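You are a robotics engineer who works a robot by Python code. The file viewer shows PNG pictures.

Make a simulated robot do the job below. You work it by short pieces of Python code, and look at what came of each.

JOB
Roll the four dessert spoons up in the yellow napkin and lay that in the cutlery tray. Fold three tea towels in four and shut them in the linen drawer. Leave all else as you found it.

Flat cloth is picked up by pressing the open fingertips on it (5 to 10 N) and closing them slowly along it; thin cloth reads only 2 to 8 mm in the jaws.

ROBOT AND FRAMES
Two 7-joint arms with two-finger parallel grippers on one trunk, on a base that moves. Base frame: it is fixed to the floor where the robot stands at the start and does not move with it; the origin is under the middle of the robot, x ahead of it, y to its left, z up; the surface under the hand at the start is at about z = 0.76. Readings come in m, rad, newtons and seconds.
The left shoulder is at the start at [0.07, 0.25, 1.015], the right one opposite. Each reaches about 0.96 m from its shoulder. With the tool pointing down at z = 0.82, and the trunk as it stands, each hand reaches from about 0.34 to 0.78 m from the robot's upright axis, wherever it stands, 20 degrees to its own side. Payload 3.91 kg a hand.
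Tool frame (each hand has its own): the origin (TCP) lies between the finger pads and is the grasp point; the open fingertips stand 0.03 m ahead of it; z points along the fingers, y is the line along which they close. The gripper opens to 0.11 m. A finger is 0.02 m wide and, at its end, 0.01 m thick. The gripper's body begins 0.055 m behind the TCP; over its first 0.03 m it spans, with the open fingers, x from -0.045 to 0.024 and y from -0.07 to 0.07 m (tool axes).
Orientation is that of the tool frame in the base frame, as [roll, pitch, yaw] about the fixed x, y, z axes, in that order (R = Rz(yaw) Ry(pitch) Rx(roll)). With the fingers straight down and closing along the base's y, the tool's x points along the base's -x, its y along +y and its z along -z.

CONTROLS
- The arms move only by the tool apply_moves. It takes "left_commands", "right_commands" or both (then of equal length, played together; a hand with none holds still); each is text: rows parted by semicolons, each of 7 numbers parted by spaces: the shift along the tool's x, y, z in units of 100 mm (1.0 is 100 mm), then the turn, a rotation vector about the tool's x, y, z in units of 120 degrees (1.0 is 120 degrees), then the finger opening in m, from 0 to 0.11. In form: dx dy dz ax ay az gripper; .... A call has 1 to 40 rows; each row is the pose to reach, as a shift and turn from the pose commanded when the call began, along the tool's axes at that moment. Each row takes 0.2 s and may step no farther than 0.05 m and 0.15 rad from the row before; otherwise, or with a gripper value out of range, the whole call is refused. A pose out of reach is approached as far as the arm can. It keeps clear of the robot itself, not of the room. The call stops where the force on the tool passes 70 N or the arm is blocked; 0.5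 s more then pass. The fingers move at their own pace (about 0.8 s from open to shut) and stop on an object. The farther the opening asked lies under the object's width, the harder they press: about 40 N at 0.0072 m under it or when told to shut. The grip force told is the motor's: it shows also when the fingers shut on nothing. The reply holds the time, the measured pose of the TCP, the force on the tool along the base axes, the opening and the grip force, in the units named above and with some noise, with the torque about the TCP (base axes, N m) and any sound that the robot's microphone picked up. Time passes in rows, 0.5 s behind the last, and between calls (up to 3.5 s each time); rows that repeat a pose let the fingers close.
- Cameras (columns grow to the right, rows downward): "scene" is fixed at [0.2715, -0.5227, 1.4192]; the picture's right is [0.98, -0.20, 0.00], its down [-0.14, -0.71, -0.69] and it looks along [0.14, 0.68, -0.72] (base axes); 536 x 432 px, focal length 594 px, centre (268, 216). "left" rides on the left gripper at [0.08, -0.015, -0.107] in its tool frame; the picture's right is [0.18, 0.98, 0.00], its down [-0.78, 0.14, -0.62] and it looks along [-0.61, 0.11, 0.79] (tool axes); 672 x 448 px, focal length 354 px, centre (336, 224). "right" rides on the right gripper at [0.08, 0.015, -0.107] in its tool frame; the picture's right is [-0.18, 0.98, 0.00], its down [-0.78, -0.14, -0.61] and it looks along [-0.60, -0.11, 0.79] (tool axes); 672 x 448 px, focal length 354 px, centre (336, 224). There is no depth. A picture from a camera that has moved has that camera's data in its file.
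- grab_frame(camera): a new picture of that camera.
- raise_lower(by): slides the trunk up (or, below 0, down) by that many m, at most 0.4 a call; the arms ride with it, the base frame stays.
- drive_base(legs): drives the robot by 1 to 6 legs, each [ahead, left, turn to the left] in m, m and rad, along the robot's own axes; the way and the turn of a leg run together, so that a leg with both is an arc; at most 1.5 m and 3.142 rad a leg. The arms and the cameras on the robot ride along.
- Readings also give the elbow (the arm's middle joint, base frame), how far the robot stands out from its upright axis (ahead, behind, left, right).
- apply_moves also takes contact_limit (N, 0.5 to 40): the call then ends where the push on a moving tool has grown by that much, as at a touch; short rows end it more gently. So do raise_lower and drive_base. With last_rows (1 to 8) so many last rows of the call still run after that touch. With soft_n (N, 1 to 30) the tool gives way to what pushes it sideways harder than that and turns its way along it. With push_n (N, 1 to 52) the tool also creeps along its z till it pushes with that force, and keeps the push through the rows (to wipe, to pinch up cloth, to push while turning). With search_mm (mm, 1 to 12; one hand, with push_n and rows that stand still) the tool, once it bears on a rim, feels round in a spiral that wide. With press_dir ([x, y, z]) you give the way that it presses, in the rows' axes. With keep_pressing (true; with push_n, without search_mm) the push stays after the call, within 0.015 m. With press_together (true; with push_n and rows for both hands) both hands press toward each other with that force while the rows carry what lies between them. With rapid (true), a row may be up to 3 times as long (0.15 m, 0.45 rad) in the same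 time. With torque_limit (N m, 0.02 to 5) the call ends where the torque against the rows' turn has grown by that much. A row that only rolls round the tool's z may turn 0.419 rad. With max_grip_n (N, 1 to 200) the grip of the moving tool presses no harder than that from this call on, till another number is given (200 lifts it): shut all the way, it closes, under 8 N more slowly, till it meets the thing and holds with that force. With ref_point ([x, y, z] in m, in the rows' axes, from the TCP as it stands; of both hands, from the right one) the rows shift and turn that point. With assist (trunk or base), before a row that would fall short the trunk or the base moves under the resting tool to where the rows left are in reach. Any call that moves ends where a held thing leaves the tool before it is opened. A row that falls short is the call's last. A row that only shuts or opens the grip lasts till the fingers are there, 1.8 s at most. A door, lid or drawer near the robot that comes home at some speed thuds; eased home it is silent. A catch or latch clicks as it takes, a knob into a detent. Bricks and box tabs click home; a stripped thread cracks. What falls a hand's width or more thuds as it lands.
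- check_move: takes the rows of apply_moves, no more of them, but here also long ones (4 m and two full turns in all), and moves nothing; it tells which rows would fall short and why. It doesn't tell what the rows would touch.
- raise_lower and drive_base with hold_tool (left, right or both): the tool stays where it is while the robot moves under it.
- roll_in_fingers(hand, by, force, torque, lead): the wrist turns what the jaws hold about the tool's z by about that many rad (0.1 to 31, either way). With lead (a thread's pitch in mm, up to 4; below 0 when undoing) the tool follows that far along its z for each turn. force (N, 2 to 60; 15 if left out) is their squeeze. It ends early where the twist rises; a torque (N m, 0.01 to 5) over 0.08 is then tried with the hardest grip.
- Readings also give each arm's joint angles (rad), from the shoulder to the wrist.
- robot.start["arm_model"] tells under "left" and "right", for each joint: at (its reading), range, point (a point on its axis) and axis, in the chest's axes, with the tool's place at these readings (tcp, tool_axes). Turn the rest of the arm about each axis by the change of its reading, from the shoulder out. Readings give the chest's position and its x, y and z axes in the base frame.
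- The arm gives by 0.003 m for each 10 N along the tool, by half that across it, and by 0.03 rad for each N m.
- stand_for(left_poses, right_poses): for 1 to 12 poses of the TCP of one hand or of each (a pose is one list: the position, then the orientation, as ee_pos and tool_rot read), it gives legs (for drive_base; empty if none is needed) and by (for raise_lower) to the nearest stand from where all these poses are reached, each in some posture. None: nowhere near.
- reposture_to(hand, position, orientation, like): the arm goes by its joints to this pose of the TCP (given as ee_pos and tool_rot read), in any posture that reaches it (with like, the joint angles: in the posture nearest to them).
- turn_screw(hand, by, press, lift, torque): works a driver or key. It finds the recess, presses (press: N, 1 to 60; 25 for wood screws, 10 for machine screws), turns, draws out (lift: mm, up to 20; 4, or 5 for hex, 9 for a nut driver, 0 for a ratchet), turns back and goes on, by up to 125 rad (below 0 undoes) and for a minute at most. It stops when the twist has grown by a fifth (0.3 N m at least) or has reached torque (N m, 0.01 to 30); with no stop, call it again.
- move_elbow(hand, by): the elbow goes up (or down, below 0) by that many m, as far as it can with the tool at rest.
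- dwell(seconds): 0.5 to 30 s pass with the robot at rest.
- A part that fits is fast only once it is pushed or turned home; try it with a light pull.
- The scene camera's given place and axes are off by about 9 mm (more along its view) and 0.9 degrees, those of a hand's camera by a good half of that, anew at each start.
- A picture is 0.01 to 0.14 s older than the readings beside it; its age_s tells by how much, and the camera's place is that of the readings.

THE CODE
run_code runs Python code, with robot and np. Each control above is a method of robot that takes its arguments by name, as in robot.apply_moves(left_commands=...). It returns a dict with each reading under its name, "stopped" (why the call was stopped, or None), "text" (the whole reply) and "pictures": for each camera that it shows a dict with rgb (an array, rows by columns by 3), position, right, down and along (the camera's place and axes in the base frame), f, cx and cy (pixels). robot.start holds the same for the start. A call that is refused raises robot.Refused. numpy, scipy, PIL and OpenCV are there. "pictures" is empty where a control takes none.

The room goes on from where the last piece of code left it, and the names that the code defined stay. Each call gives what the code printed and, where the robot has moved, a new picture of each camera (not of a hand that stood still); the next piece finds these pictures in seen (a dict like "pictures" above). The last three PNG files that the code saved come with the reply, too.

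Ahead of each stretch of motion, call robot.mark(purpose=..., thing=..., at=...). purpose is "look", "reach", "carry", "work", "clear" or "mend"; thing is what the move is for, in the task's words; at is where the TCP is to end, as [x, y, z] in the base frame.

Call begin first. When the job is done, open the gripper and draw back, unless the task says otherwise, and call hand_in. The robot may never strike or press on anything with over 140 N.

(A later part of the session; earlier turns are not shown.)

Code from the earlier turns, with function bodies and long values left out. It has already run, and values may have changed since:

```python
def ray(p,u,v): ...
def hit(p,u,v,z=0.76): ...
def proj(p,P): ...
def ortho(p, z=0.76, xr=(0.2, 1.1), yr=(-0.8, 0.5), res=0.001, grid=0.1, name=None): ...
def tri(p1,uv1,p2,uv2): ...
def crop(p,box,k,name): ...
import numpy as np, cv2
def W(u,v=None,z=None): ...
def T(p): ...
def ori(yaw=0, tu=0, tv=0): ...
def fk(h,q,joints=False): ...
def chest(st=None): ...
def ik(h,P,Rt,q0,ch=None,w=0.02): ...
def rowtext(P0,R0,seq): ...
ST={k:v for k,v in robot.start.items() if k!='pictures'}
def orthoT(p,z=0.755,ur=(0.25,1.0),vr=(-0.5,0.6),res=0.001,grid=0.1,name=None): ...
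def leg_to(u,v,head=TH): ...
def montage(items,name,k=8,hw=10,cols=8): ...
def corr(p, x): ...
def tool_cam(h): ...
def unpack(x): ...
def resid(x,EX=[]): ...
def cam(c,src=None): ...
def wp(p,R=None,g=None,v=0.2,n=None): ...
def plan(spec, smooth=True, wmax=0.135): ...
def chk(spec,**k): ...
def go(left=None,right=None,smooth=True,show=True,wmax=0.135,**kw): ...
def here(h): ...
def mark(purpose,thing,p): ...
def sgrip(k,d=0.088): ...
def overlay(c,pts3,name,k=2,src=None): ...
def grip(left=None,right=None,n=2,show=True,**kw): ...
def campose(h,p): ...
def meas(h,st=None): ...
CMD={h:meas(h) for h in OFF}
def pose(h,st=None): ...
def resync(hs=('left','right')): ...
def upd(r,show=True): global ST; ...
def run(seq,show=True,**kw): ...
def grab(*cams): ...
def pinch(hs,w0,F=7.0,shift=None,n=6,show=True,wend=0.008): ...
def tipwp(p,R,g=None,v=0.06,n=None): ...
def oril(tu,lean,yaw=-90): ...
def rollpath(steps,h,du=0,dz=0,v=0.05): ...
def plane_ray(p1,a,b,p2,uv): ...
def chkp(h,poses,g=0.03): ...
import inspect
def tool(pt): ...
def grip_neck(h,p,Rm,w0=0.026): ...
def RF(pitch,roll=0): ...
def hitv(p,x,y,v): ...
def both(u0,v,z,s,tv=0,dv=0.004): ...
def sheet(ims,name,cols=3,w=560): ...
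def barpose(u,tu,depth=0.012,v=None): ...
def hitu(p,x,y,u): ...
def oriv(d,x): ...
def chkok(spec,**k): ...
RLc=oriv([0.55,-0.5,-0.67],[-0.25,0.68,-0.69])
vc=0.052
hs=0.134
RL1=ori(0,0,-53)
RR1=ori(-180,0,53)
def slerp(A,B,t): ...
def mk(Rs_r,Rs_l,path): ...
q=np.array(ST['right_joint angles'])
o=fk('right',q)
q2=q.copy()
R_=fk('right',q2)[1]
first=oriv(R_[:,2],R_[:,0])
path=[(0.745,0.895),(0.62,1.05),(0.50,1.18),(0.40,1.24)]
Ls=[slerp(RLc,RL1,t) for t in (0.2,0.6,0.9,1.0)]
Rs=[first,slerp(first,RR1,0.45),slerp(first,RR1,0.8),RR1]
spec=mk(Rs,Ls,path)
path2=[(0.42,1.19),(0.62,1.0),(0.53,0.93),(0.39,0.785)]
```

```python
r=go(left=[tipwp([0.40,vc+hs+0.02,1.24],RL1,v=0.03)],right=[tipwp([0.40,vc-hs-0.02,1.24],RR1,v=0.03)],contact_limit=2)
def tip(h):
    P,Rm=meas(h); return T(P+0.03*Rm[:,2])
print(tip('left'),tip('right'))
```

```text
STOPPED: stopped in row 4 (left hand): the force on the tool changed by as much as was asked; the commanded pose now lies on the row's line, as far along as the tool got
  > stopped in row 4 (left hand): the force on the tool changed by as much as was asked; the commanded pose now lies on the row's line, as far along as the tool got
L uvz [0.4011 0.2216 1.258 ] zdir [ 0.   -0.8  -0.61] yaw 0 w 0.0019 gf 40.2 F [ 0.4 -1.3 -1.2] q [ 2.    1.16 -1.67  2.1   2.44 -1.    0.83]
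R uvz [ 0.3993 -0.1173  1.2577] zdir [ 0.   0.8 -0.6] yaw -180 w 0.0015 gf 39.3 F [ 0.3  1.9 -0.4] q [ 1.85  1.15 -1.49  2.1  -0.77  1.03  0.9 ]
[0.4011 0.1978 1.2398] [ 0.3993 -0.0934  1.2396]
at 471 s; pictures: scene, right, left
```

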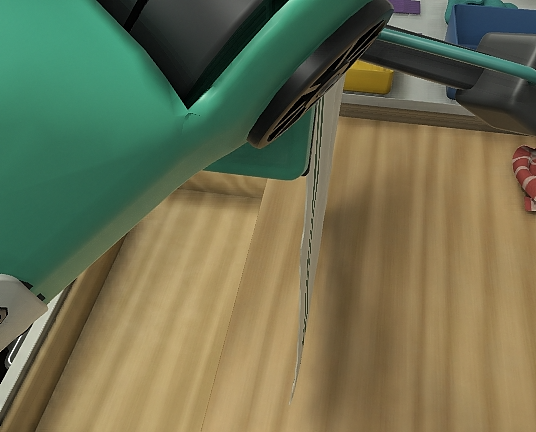

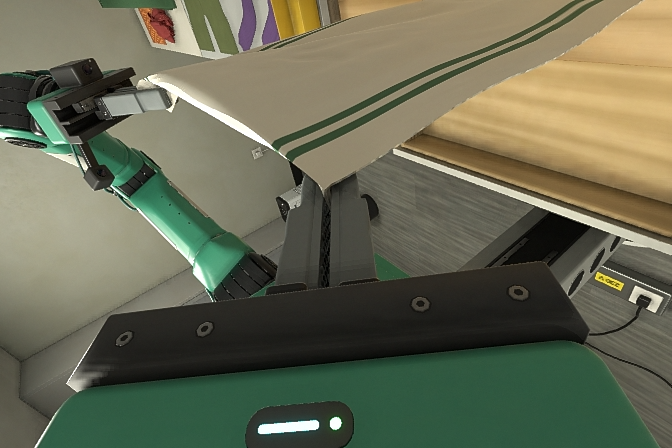

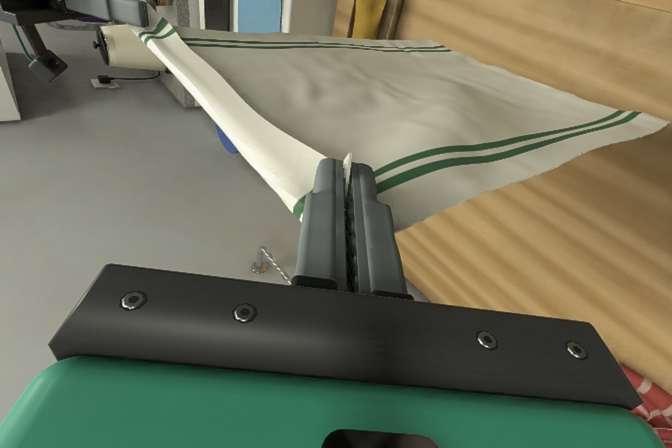

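```python
grab('left','right','scene'); pl,pr,ps=cam('left'),cam('right'),cam('scene'); P54=(pl,pr,ps)
sheet([pl['rgb'],pr['rgb'],ps['rgb']],'/tmp/a.png',cols=2,w=672)
```

```text
at 472 s; pictures: a.png
```

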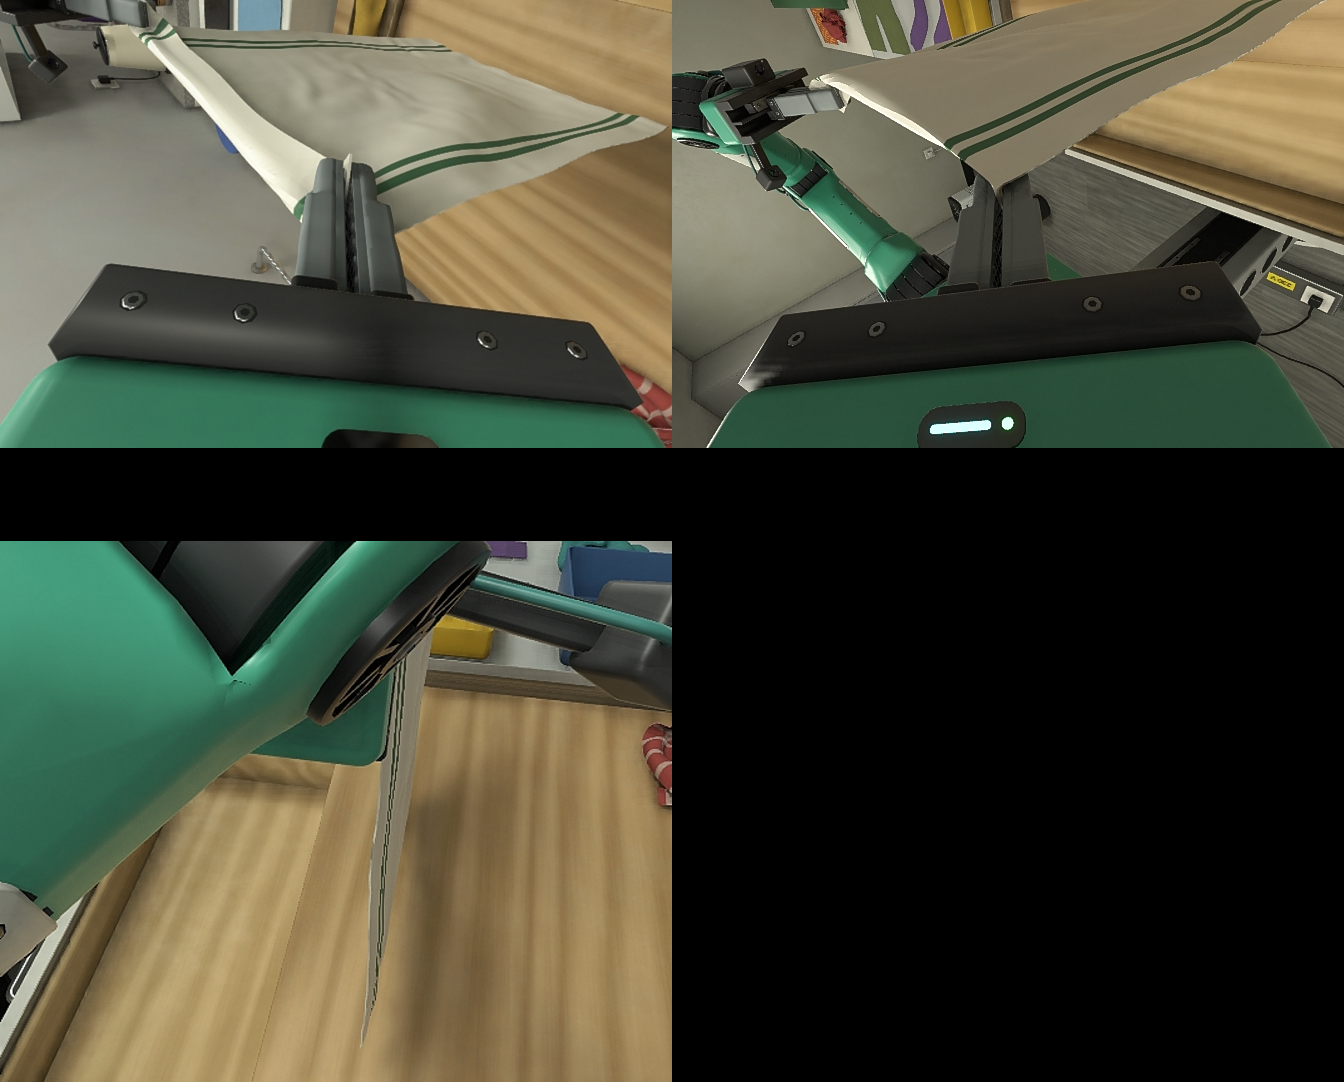

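```python
r_=tri(ps,(288.5,405),pl,(446,42)); print(T(r_[0]),r_[1])
print(hitu(pl,668,130,0.412),hitu(pl,446,42,0.412), hitv(pl,668,130,0.212))
print('hem',hitu(pl,139,33,0.385),hitu(pl,160,20,0.41))
crop(pl,(100,0,672,260),2,'/tmp/a.png')
```

```text
[ 0.4096 -0.082   0.8065] 0.0026191475228712446
[0.412  0.2355 0.8077] [ 0.412  -0.0863  0.8001] [0.4491 0.212  0.5987]
hem [0.385  0.0301 1.2755] [ 0.41   -0.1188  1.2219]
at 472 s; pictures: a.png
```

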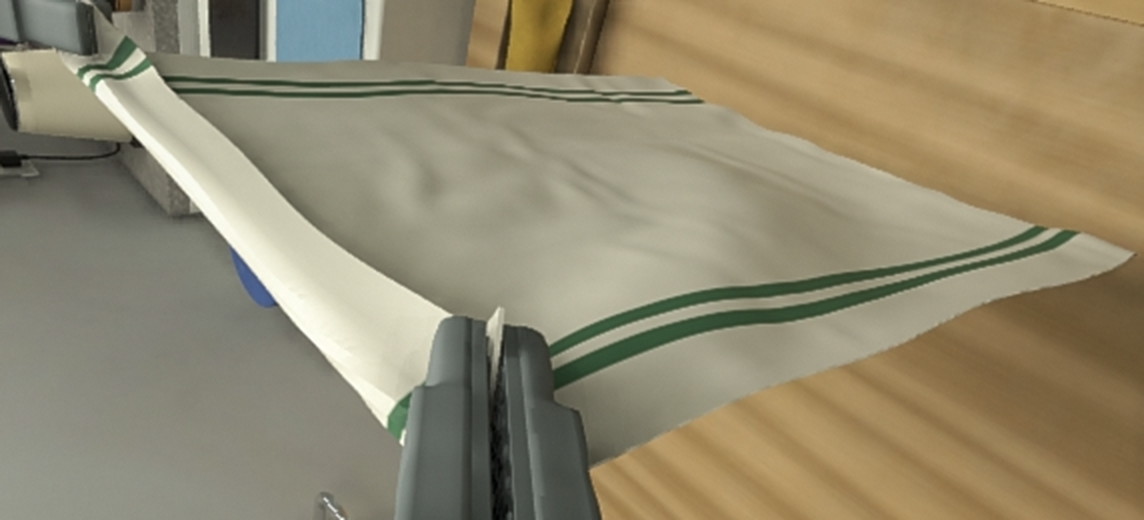

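```python
vL,vR=0.194,-0.091
mark('work','cream tea towel',[0.39,0.21,0.80])
path=[(0.355,1.215,0.10),(0.36,1.19,0.08),(0.42,1.145,0.13),(0.55,1.025,0.15),(0.615,0.972,0.10)]
L=[tipwp([u,vL,z-0.010],RL1,v=s) for u,z,s in path]
Rr=[tipwp([u,vR,z],RR1,v=s) for u,z,s in path]
if chkok({'left':L,'right':Rr}):
    go(left=L,right=Rr)
    grab('left','right','scene'); ps=cam('scene')
    orthoT(ps,z=0.762,ur=(0.30,0.70),vr=(-0.15,0.30),res=0.0005,grid=0.02,name='/tmp/o.png')
```

```text
19 rows: every row is in reach
L uvz [0.6136 0.2161 0.9798] zdir [ 0.  -0.8 -0.6] yaw -0 w 0.0019 gf 40.0 F [-0.6 -0.6 -1.1] q [ 1.43  0.77 -1.71  1.38  2.46 -0.92  0.17]
R uvz [ 0.6143 -0.1142  0.9925] zdir [ 0.   0.8 -0.6] yaw 180 w 0.0015 gf 40.3 F [0.2 0.8 0.3] q [ 1.36  0.77 -1.57  1.38 -0.79  0.96  0.25]
at 476 s; pictures: scene, right, left, o.png
```

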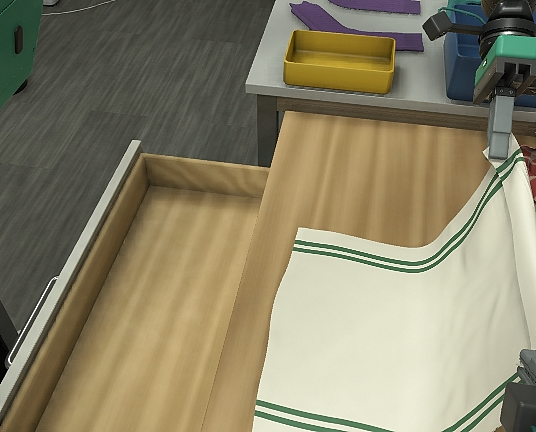

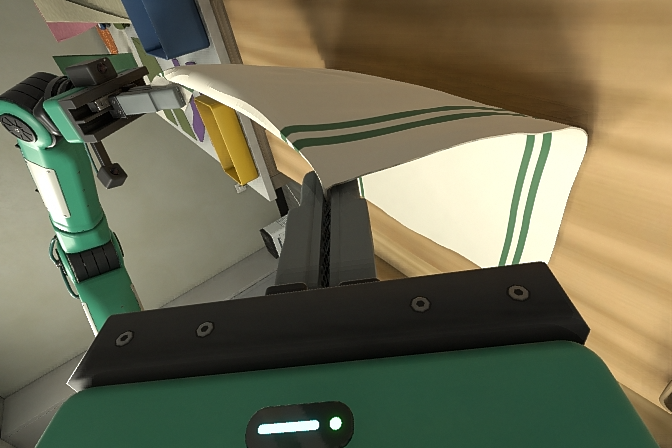

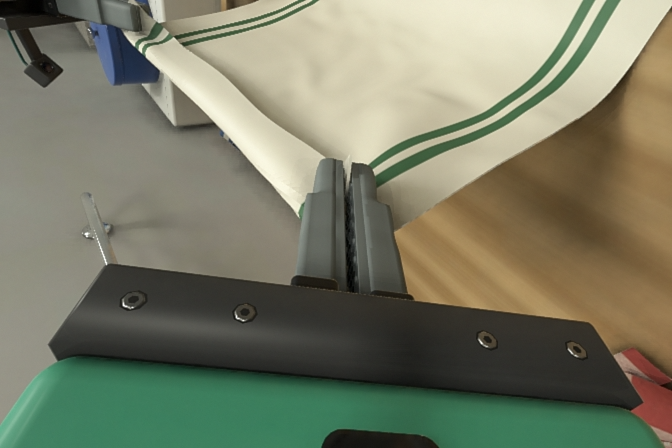

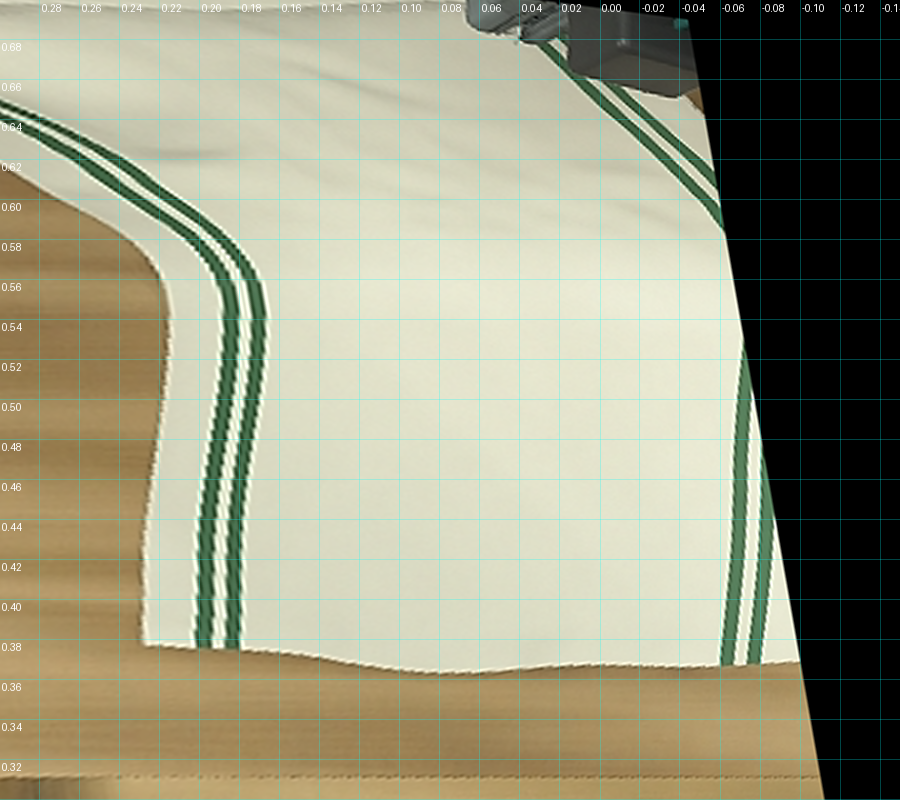

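```python
RL2=ori(0,0,-47); RR2=ori(-180,0,47)
path=[(0.565,0.95,0.12),(0.49,0.895,0.13),(0.425,0.83,0.11),(0.383,0.787,0.07)]
L=[tipwp([u+0.004,vL+(0.2045-vL)*(i+1)/4,z],slerp(RL1,RL2,(i+1)/4),v=s) for i,(u,z,s) in enumerate(path)]
Rr=[tipwp([u-0.004,vR+(-0.0815-vR)*(i+1)/4,z],slerp(RR1,RR2,(i+1)/4),v=s) for i,(u,z,s) in enumerate(path)]
if chkok({'left':L,'right':Rr}):
    go(left=L,right=Rr)
    grab('left','right','scene'); ps=cam('scene')
    orthoT(ps,z=0.764,ur=(0.30,0.70),vr=(-0.15,0.30),res=0.0005,grid=0.02,name='/tmp/o.png')
```

```text
17 rows: every row is in reach
L uvz [0.3867 0.2251 0.8091] zdir [ 0.   -0.73 -0.68] yaw 0 w 0.0019 gf 40.2 F [ 1.5 -0.4 -0.8] q [ 1.24  1.   -2.    1.9   2.14 -0.41  0.23]
R uvz [ 0.3776 -0.103   0.8087] zdir [-0.    0.73 -0.68] yaw 180 w 0.0015 gf 39.8 F [0.7 0.1 0.1] q [ 1.17  0.97 -1.92  1.92 -1.2   0.41  0.43]
at 481 s; pictures: scene, right, left, o.png
```

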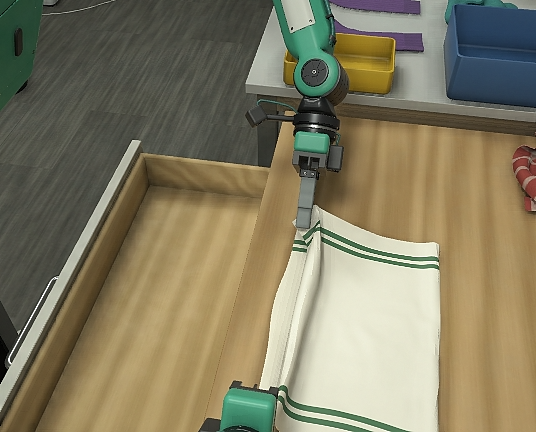

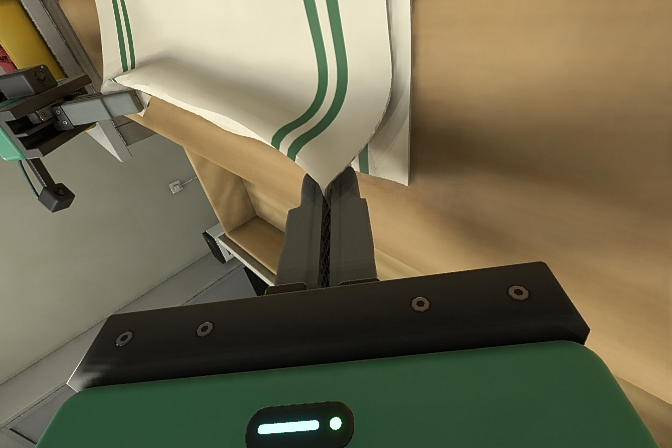

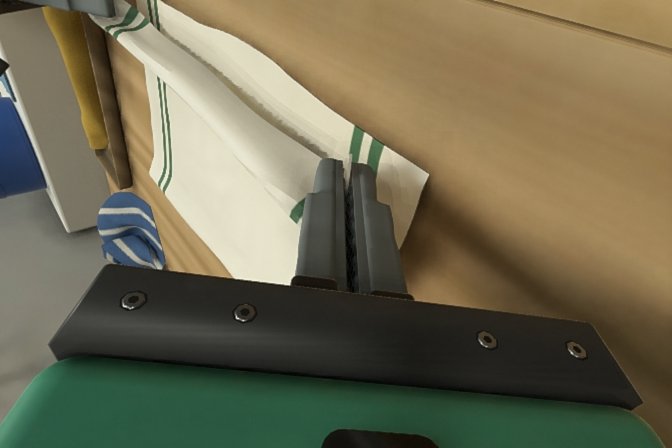

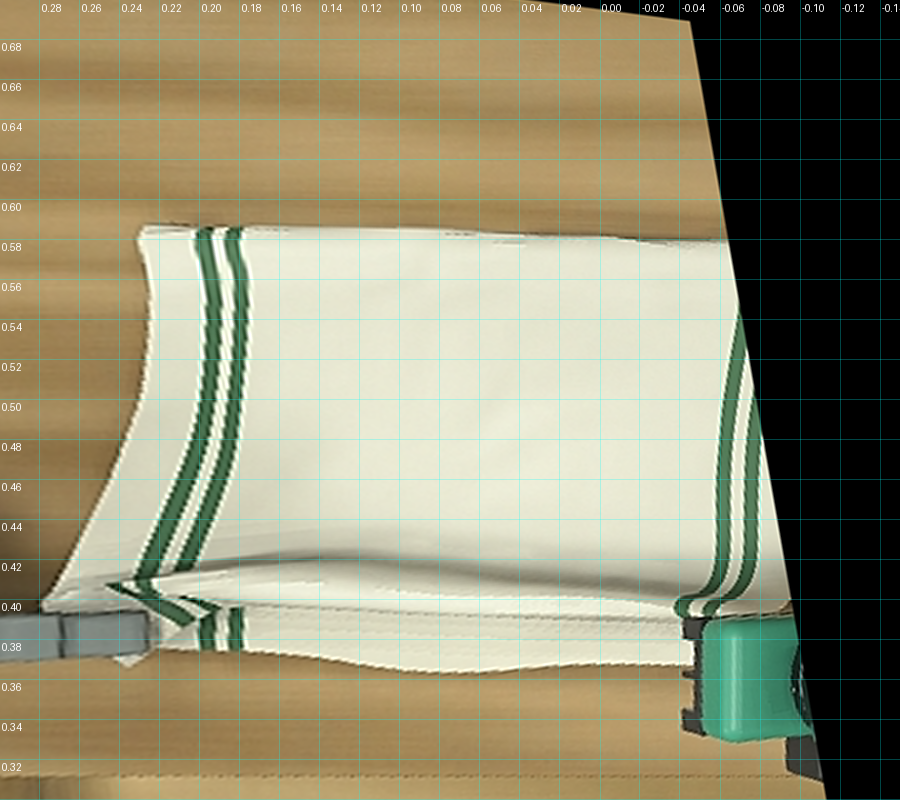

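```python
path=[(0.368,0.803,0.05),(0.362,0.795,0.04),(0.378,0.781,0.04),(0.388,0.778,0.04)]
L=[tipwp([u+0.004,0.2035,z],RL2,v=s) for u,z,s in path]
Rr=[tipwp([u-0.004,-0.0805,z],RR2,v=s) for u,z,s in path]
go(left=L,right=Rr,show=False)
grab('left','right','scene'); ps=cam('scene')
orthoT(ps,z=0.764,ur=(0.30,0.70),vr=(-0.15,0.30),res=0.0005,grid=0.02,name='/tmp/o.png')
```

```text
at 483 s; pictures: scene, right, left, o.png
```

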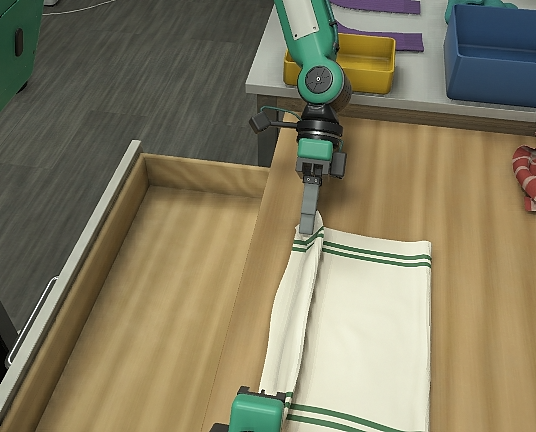

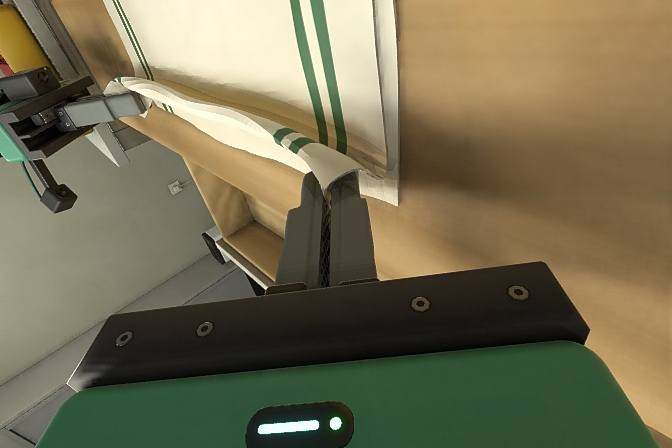

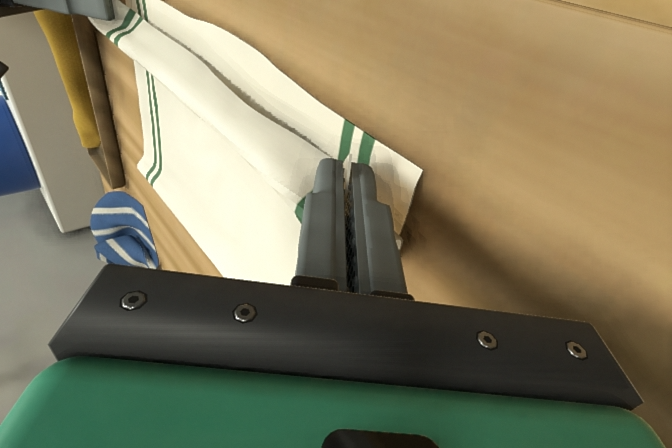

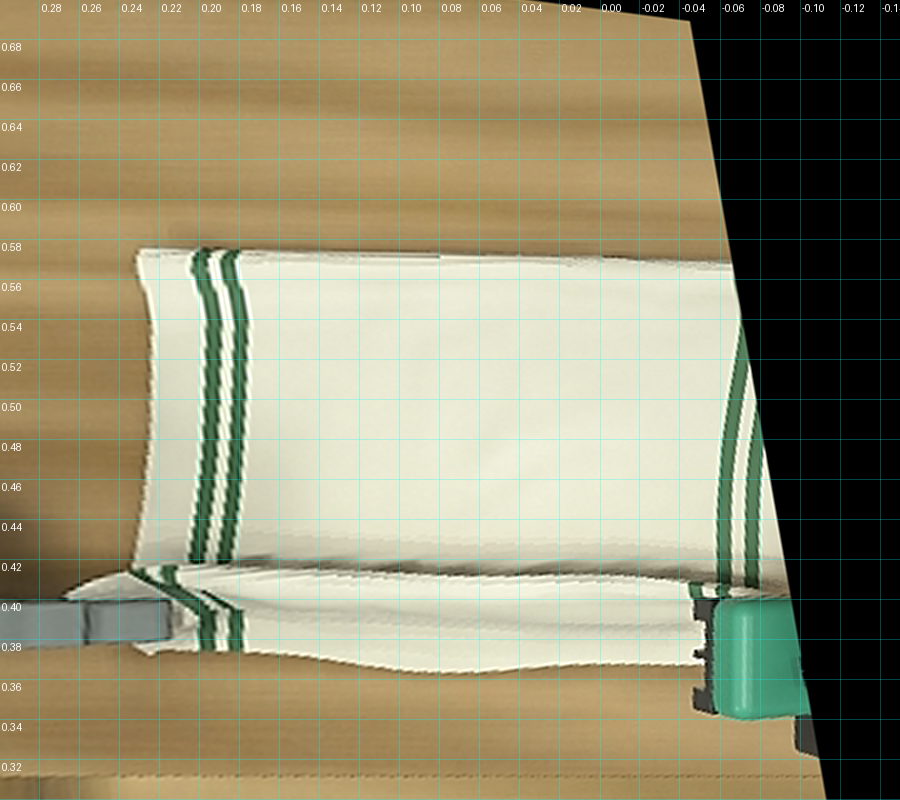

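```python
mark('mend','cream tea towel',[0.39,0.22,0.83])
path=[(0.41,0.84,0.13),(0.50,0.92,0.15),(0.60,0.955,0.14),(0.54,0.935,0.12),(0.46,0.88,0.12),(0.392,0.815,0.08)]
L=[tipwp([u+0.004,0.2045,z],RL2,v=s) for u,z,s in path]
Rr=[tipwp([u-0.004,-0.0815,z],RR2,v=s) for u,z,s in path]
go(left=L,right=Rr,show=False)
grab('left','right','scene'); ps=cam('scene')
orthoT(ps,z=0.764,ur=(0.30,0.70),vr=(-0.15,0.30),res=0.0005,grid=0.02,name='/tmp/o.png')
```

```text
at 489 s; pictures: scene, right, left, o.png
```

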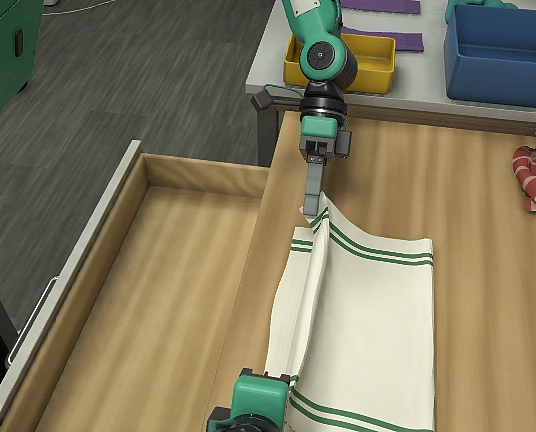

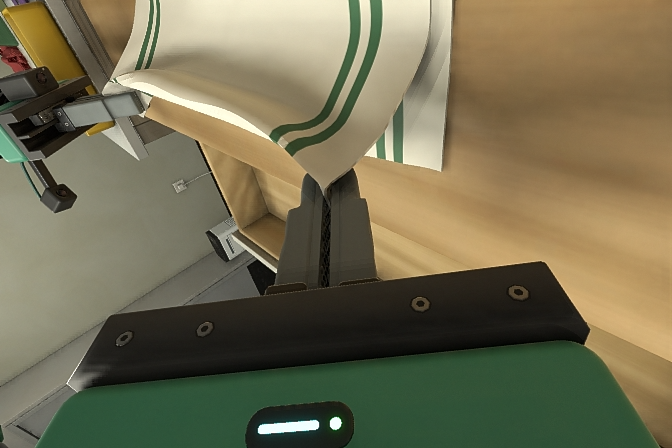

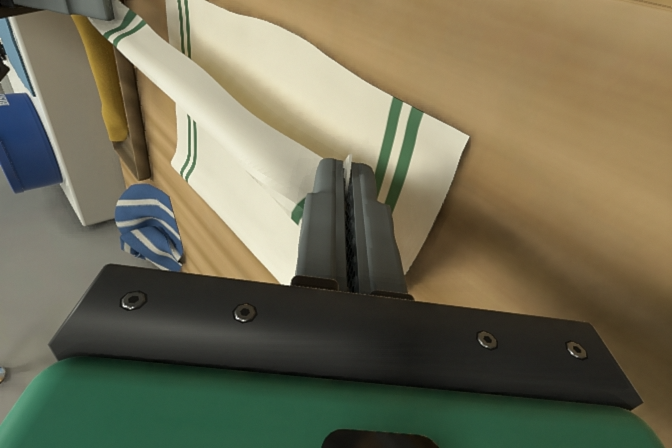

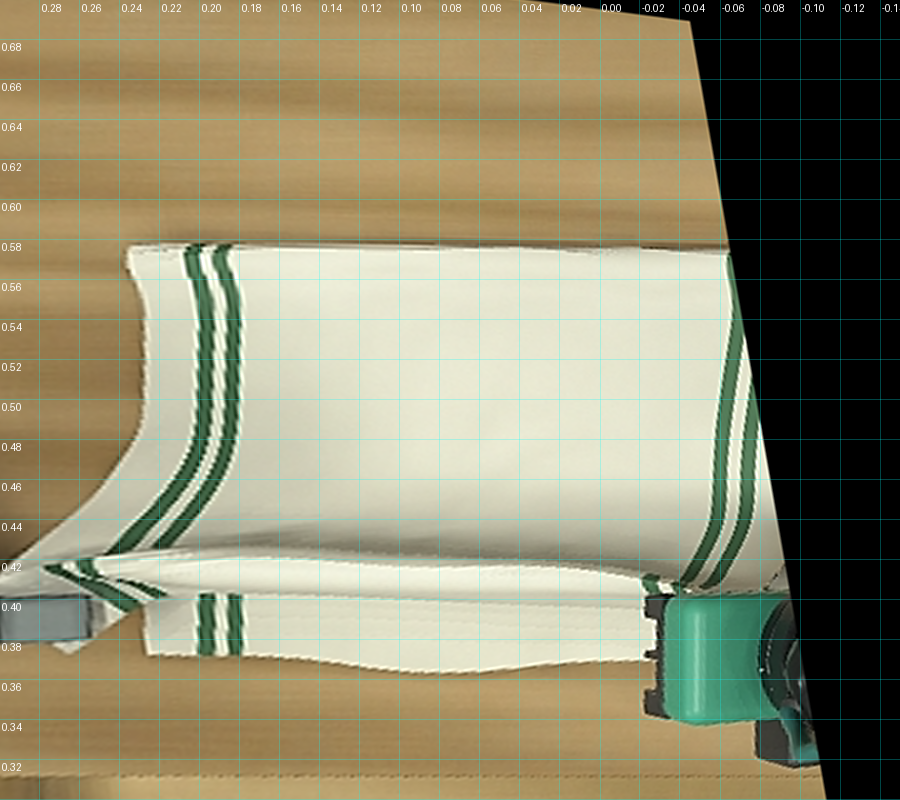

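```python
mark('clear','cream tea towel',[0.40,0.30,0.90])
L=[tipwp([0.388,0.2045,0.812],RL2,0.010,n=1),tipwp([0.386,0.21,0.812],RL2,0.034,n=2),tipwp([0.385,0.26,0.85],RL2,0.04,v=0.12)]
Rr=[tipwp([0.380,-0.0815,0.812],RR2,0.010,n=1),tipwp([0.378,-0.087,0.812],RR2,0.034,n=2),tipwp([0.385,-0.135,0.85],RR2,0.04,v=0.12)]
go(left=L,right=Rr,show=False,max_grip_n=200)
grab('left','right','scene'); ps=cam('scene')
orthoT(ps,z=0.764,ur=(0.30,0.70),vr=(-0.15,0.30),res=0.0005,grid=0.02,name='/tmp/o.png')
```

```text
at 491 s; pictures: scene, right, left, o.png
```

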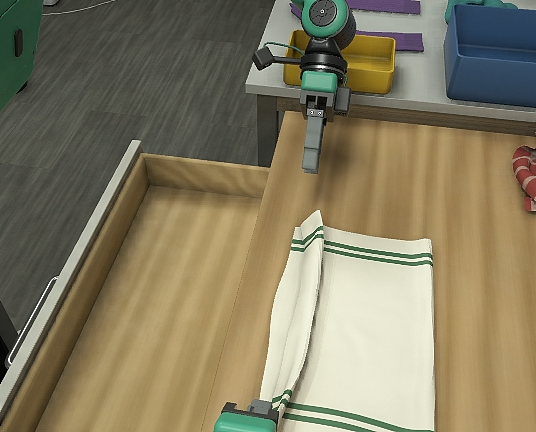

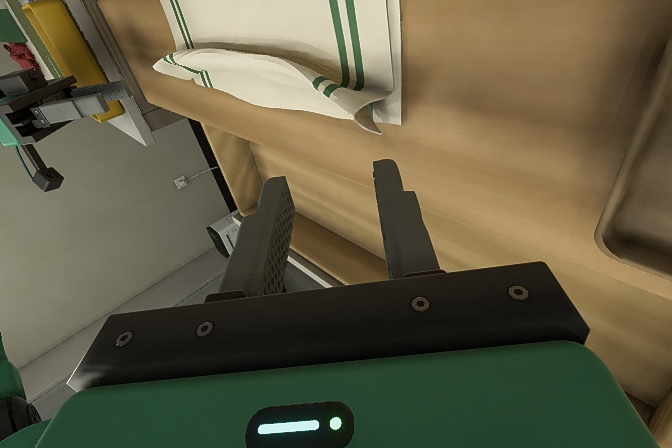

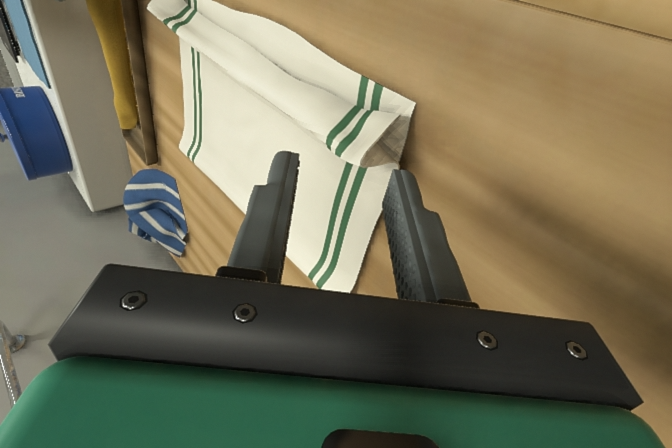

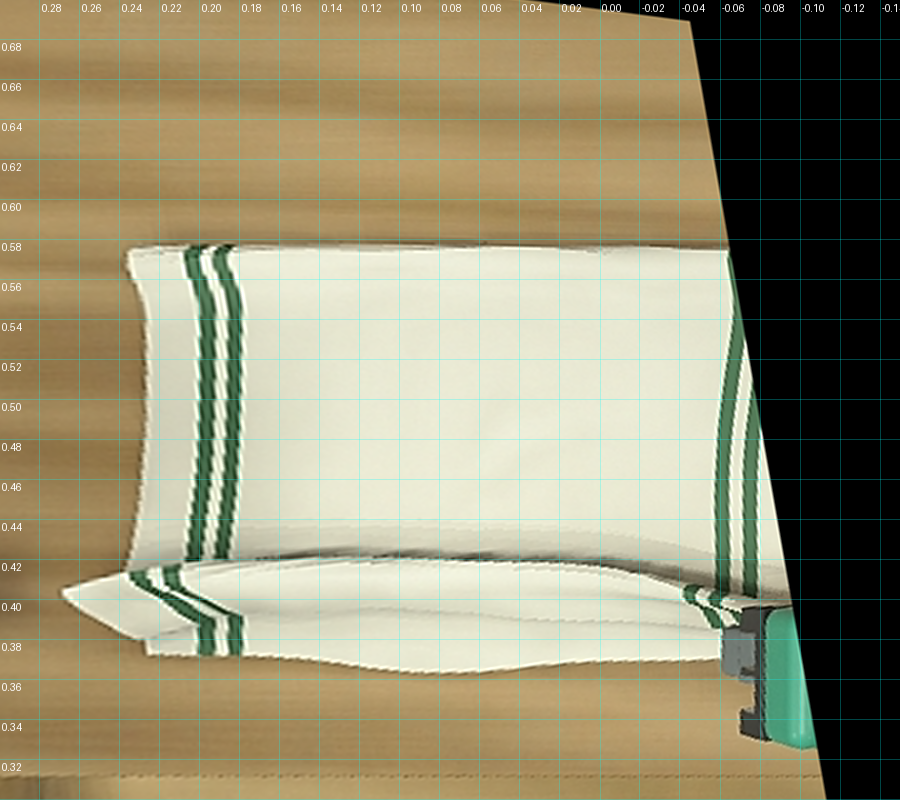

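```python
mark('work','cream tea towel',[0.575,0.155,0.793])
L=[wp([0.47,0.20,0.86],ori(0,0,-20),0.07),wp([0.532,0.156,0.815],ori(0),0.088,v=0.15),wp([0.533,0.155,0.797],ori(0),0.088,v=0.06)]
Rr=[wp([0.47,-0.08,0.86],ori(-180,0,20),0.07),wp([0.532,-0.036,0.815],ori(-180),0.088,v=0.15),wp([0.533,-0.035,0.797],ori(-180),0.088,v=0.06)]
if chkok({'left':L,'right':Rr}):
    go(left=L,right=Rr,show=False)
    seq={h:[(CMD[h][0],CMD[h][1],0.088)]*5+[(CMD[h][0]+W(np.array([0.036*k/6,0,0])),CMD[h][1],0.088) for k in range(1,7)] for h in ('left','right')}
    run(seq,True,push_n=2.5)
    grab('left','right','scene'); ps=cam('scene')
    orthoT(ps,z=0.764,ur=(0.30,0.70),vr=(-0.15,0.30),res=0.0005,grid=0.02,name='/tmp/o.png')
```

```text
9 rows: every row is in reach
L uvz [0.5693 0.1559 0.7924] zdir [ 0.  0. -1.] yaw -0 w 0.0876 gf 0.0 F [-0.2  0.5  2.9] q [ 1.5   0.31 -2.16  1.34  1.64 -0.96  1.03]
R uvz [ 0.5696 -0.0357  0.7911] zdir [-0. -0. -1.] yaw 180 w 0.0878 gf 0.0 F [-0.8 -0.4  1.9] q [ 1.45  0.29 -2.08  1.32 -1.56  1.02  1.06]
at 496 s; pictures: scene, right, left, o.png
```

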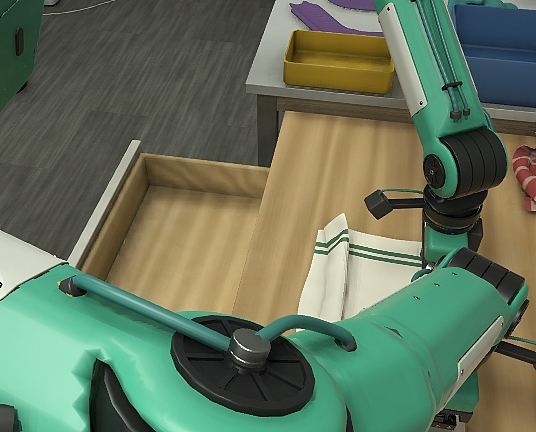

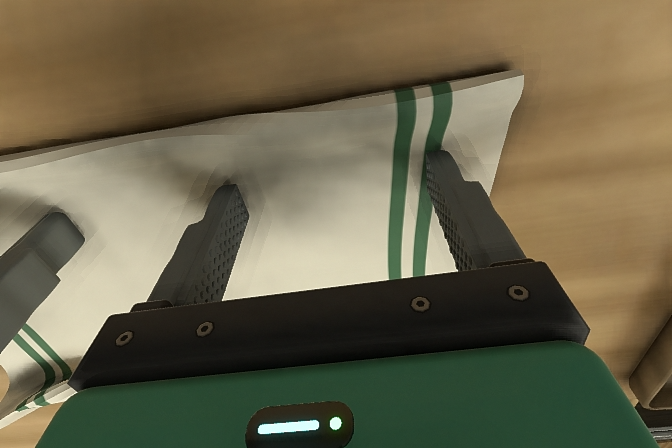

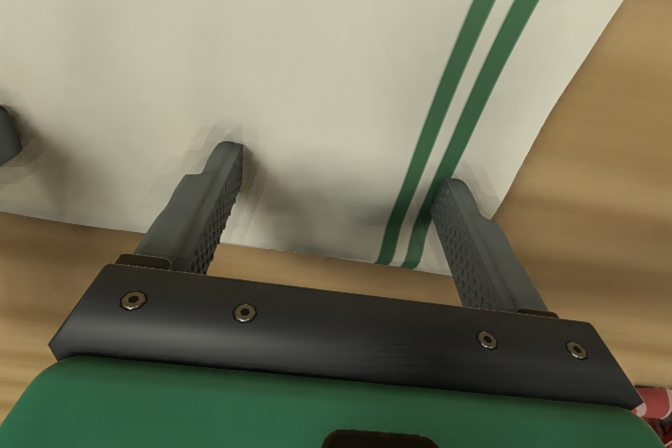

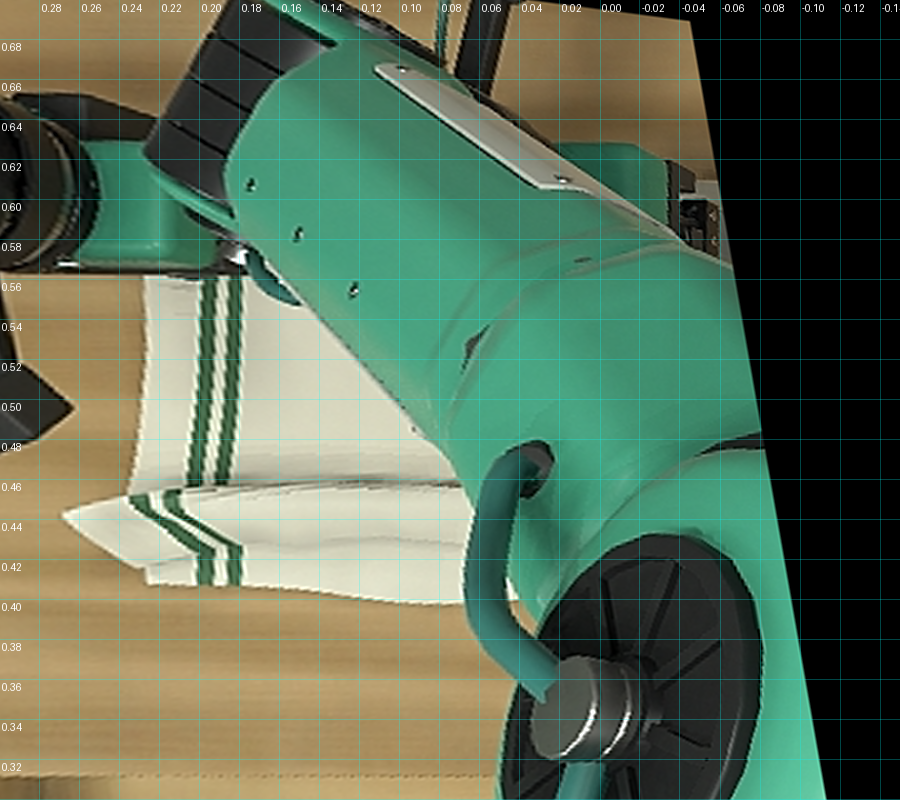

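```python
mark('mend','cream tea towel',[0.443,0.2,0.81])
pl_,pr_=here('left'),here('right')
L=[wp(pl_+[0,0,0.035],ori(0),0.07,v=0.15),wp([0.50,0.19,0.87],ori(-45),0.05),wp([0.443,0.205,0.87],ori(-90),0.045)]
Rr=[wp(pr_+[0,0,0.035],ori(-180),0.07,v=0.15),wp([0.50,-0.07,0.87],ori(-135),0.05),wp([0.432,-0.075,0.87],ori(-90),0.045)]
if chkok({'left':L,'right':Rr}):
    go(left=L,right=Rr)
    grab('left','right','scene'); pl,pr=cam('left'),cam('right')
    orthoT(pl,z=0.79,ur=(0.36,0.54),vr=(0.06,0.28),res=0.0003,grid=0.02,name='/tmp/o.png')
    orthoT(pr,z=0.79,ur=(0.36,0.54),vr=(-0.17,0.05),res=0.0003,grid=0.02,name='/tmp/o2.png')
```

```text
14 rows: every row is in reach
L uvz [0.4431 0.204  0.8699] zdir [ 0. -0. -1.] yaw -90 w 0.0448 gf 0.1 F [-0.1 -0.6 -0.1] q [ 1.67  0.59 -2.18  1.93  1.44 -1.02 -0.22]
R uvz [ 0.4318 -0.0735  0.8715] zdir [-0.  0. -1.] yaw -90 w 0.0444 gf 0.1 F [-0.7 -0.4 -0.3] q [ 1.66  0.52 -2.16  1.94 -1.71  1.03 -0.14]
at 500 s; pictures: scene, right, left, o.png, o2.png
```

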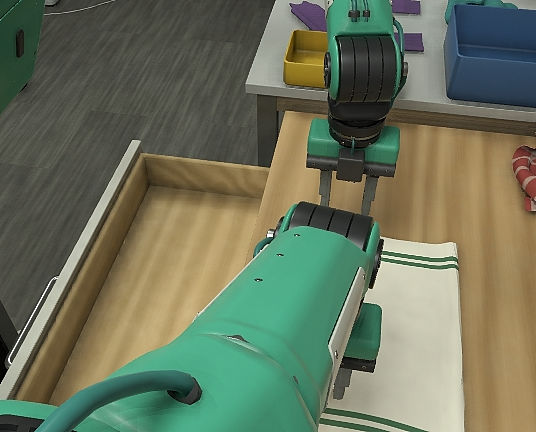

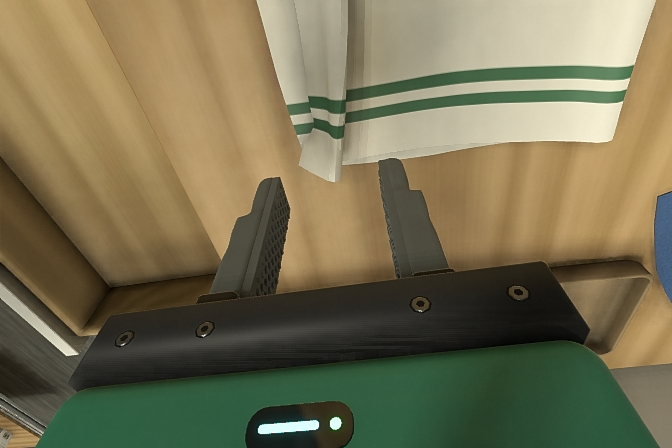

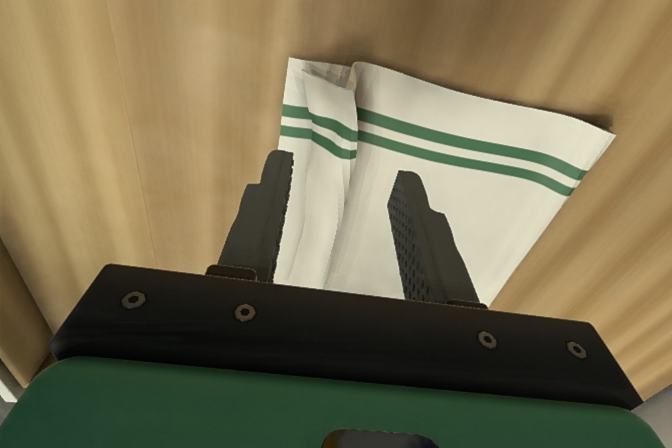

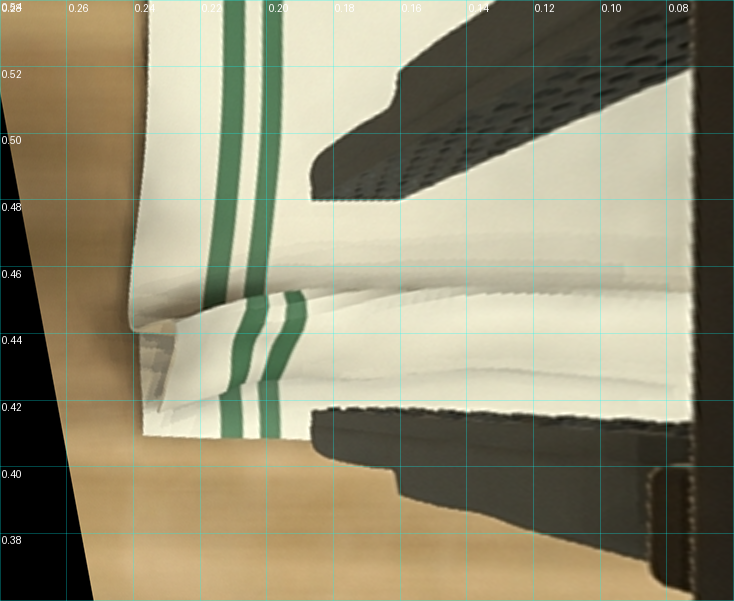

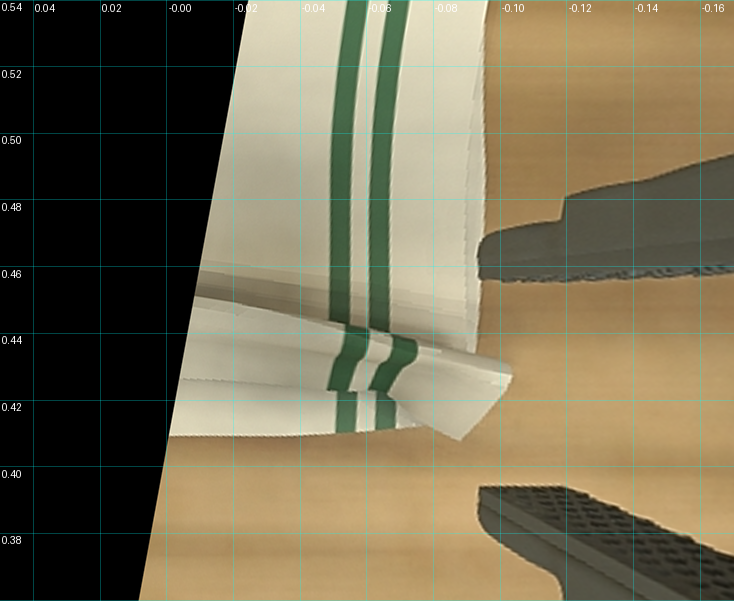

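```python
gl=[0.439,0.211,0.782]; gr=[0.428,-0.081,0.780]
go(left=[tipwp(gl,ori(-90),0.04,v=0.1),tipwp(gl,ori(-90),0.008,n=2),tipwp(gl,ori(-90),0.0,n=1),tipwp(gl,ori(-90),0.0,n=2)],right=[tipwp(gr,ori(-90),0.04,v=0.1),tipwp(gr,ori(-90),0.008,n=2),tipwp(gr,ori(-90),0.0,n=1),tipwp(gr,ori(-90),0.0,n=2)])
assert 0.001<ST['left_grip_width']<0.006 and 0.001<ST['right_grip_width']<0.006
path=[(0.46,0.87,0,0.13),(0.56,0.935,8,0.16),(0.68,0.92,18,0.16),(0.77,0.84,27,0.14),(0.808,0.79,30,0.08)]
L=[tipwp([u+0.002,0.209,z],ori(-90,tu),v=s) for u,z,tu,s in path]
Rr=[tipwp([u-0.002,-0.081,z],ori(-90,tu),v=s) for u,z,tu,s in path]
if chkok({'left':L,'right':Rr}):
    go(left=L,right=Rr)
    grab('left','right','scene')
```

```text
L uvz [0.4402 0.2095 0.8128] zdir [-0.  0. -1.] yaw -90 w 0.0024 gf 26.2 F [-0.9  0.7  0. ] q [ 1.55  0.58 -2.19  1.86  1.34 -0.98 -0.21]
R uvz [ 0.429  -0.0823  0.8096] zdir [ 0.  0. -1.] yaw -90 w 0.0023 gf 4.6 F [-0.6  0.6  0. ] q [ 1.55  0.5  -2.2   1.87 -1.82  0.97 -0.12]
21 rows: every row is in reach
L uvz [0.7954 0.2078 0.815 ] zdir [ 0.5  -0.   -0.87] yaw -90 w 0.0024 gf 27.1 F [-1.2 -0.4 -0.2] q [ 1.36  0.19 -2.    0.71  1.39 -0.68 -0.8 ]
R uvz [ 0.7926 -0.0812  0.8146] zdir [ 0.5  -0.   -0.87] yaw -90 w 0.0024 gf 4.8 F [-0.5  0.2 -0.1] q [ 1.37  0.13 -2.04  0.7  -1.73  0.69 -0.75]
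at 513 s; pictures: scene, right, left
```

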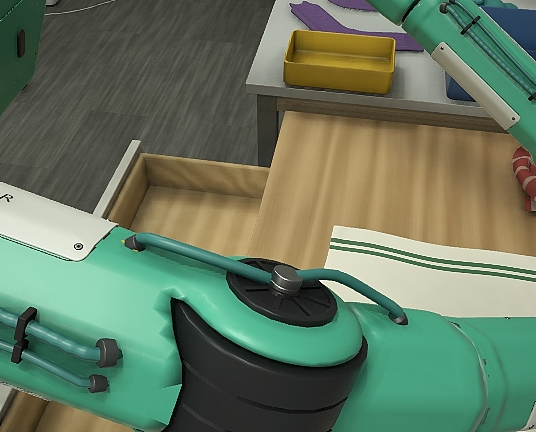

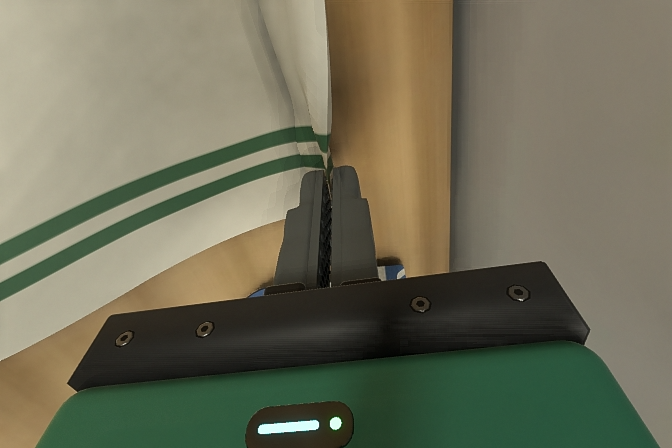

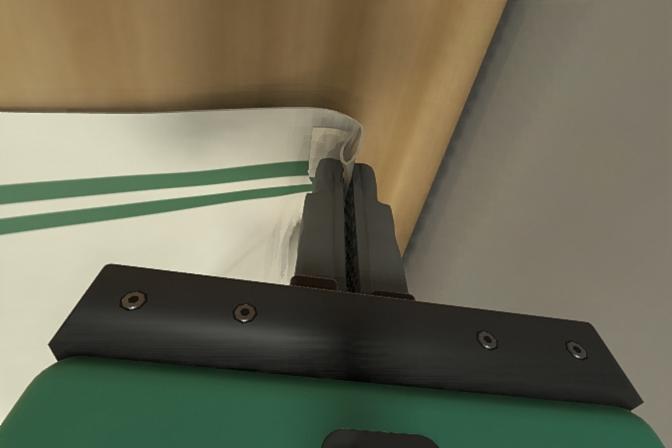

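```python
mark('reach','cream tea towel',[0.635,0.21,0.79])
L=[tipwp([0.818,0.209,0.786],ori(-90,30),0.01,n=1),tipwp([0.828,0.209,0.79],ori(-90,30),0.035,n=2),tipwp([0.815,0.209,0.84],ori(-90,27),0.045,v=0.12),wp([0.68,0.215,0.92],ori(-90,5),0.054),wp([0.64,0.215,0.92],ori(-90,0),0.054)]
Rr=[tipwp([0.814,-0.081,0.786],ori(-90,30),0.01,n=1),tipwp([0.824,-0.081,0.79],ori(-90,30),0.035,n=2),tipwp([0.812,-0.081,0.84],ori(-90,27),0.045,v=0.12),wp([0.68,-0.08,0.92],ori(-90,5),0.054),wp([0.64,-0.08,0.92],ori(-90,0),0.054)]
if chkok({'left':L,'right':Rr}):
    go(left=L,right=Rr)
    grab('left','right','scene'); pl,pr=cam('left'),cam('right')
    orthoT(pl,z=0.762,ur=(0.36,0.90),vr=(-0.02,0.30),res=0.0006,grid=0.02,name='/tmp/o.png')
    orthoT(pr,z=0.762,ur=(0.36,0.90),vr=(-0.22,0.10),res=0.0006,grid=0.02,name='/tmp/o2.png')
```

```text
11 rows: every row is in reach
L uvz [0.6378 0.2144 0.9216] zdir [ 0. -0. -1.] yaw -90 w 0.0543 gf 0.1 F [-0.1 -0.7 -0.3] q [ 1.6   0.44 -1.97  1.28  1.71 -1.21 -0.75]
R uvz [ 0.6371 -0.0792  0.92  ] zdir [-0. -0. -1.] yaw -90 w 0.0539 gf 0.1 F [0.2 0.4 0.1] q [ 1.6   0.37 -1.97  1.25 -1.42  1.21 -0.72]
at 515 s; pictures: scene, right, left, o.png, o2.png
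```

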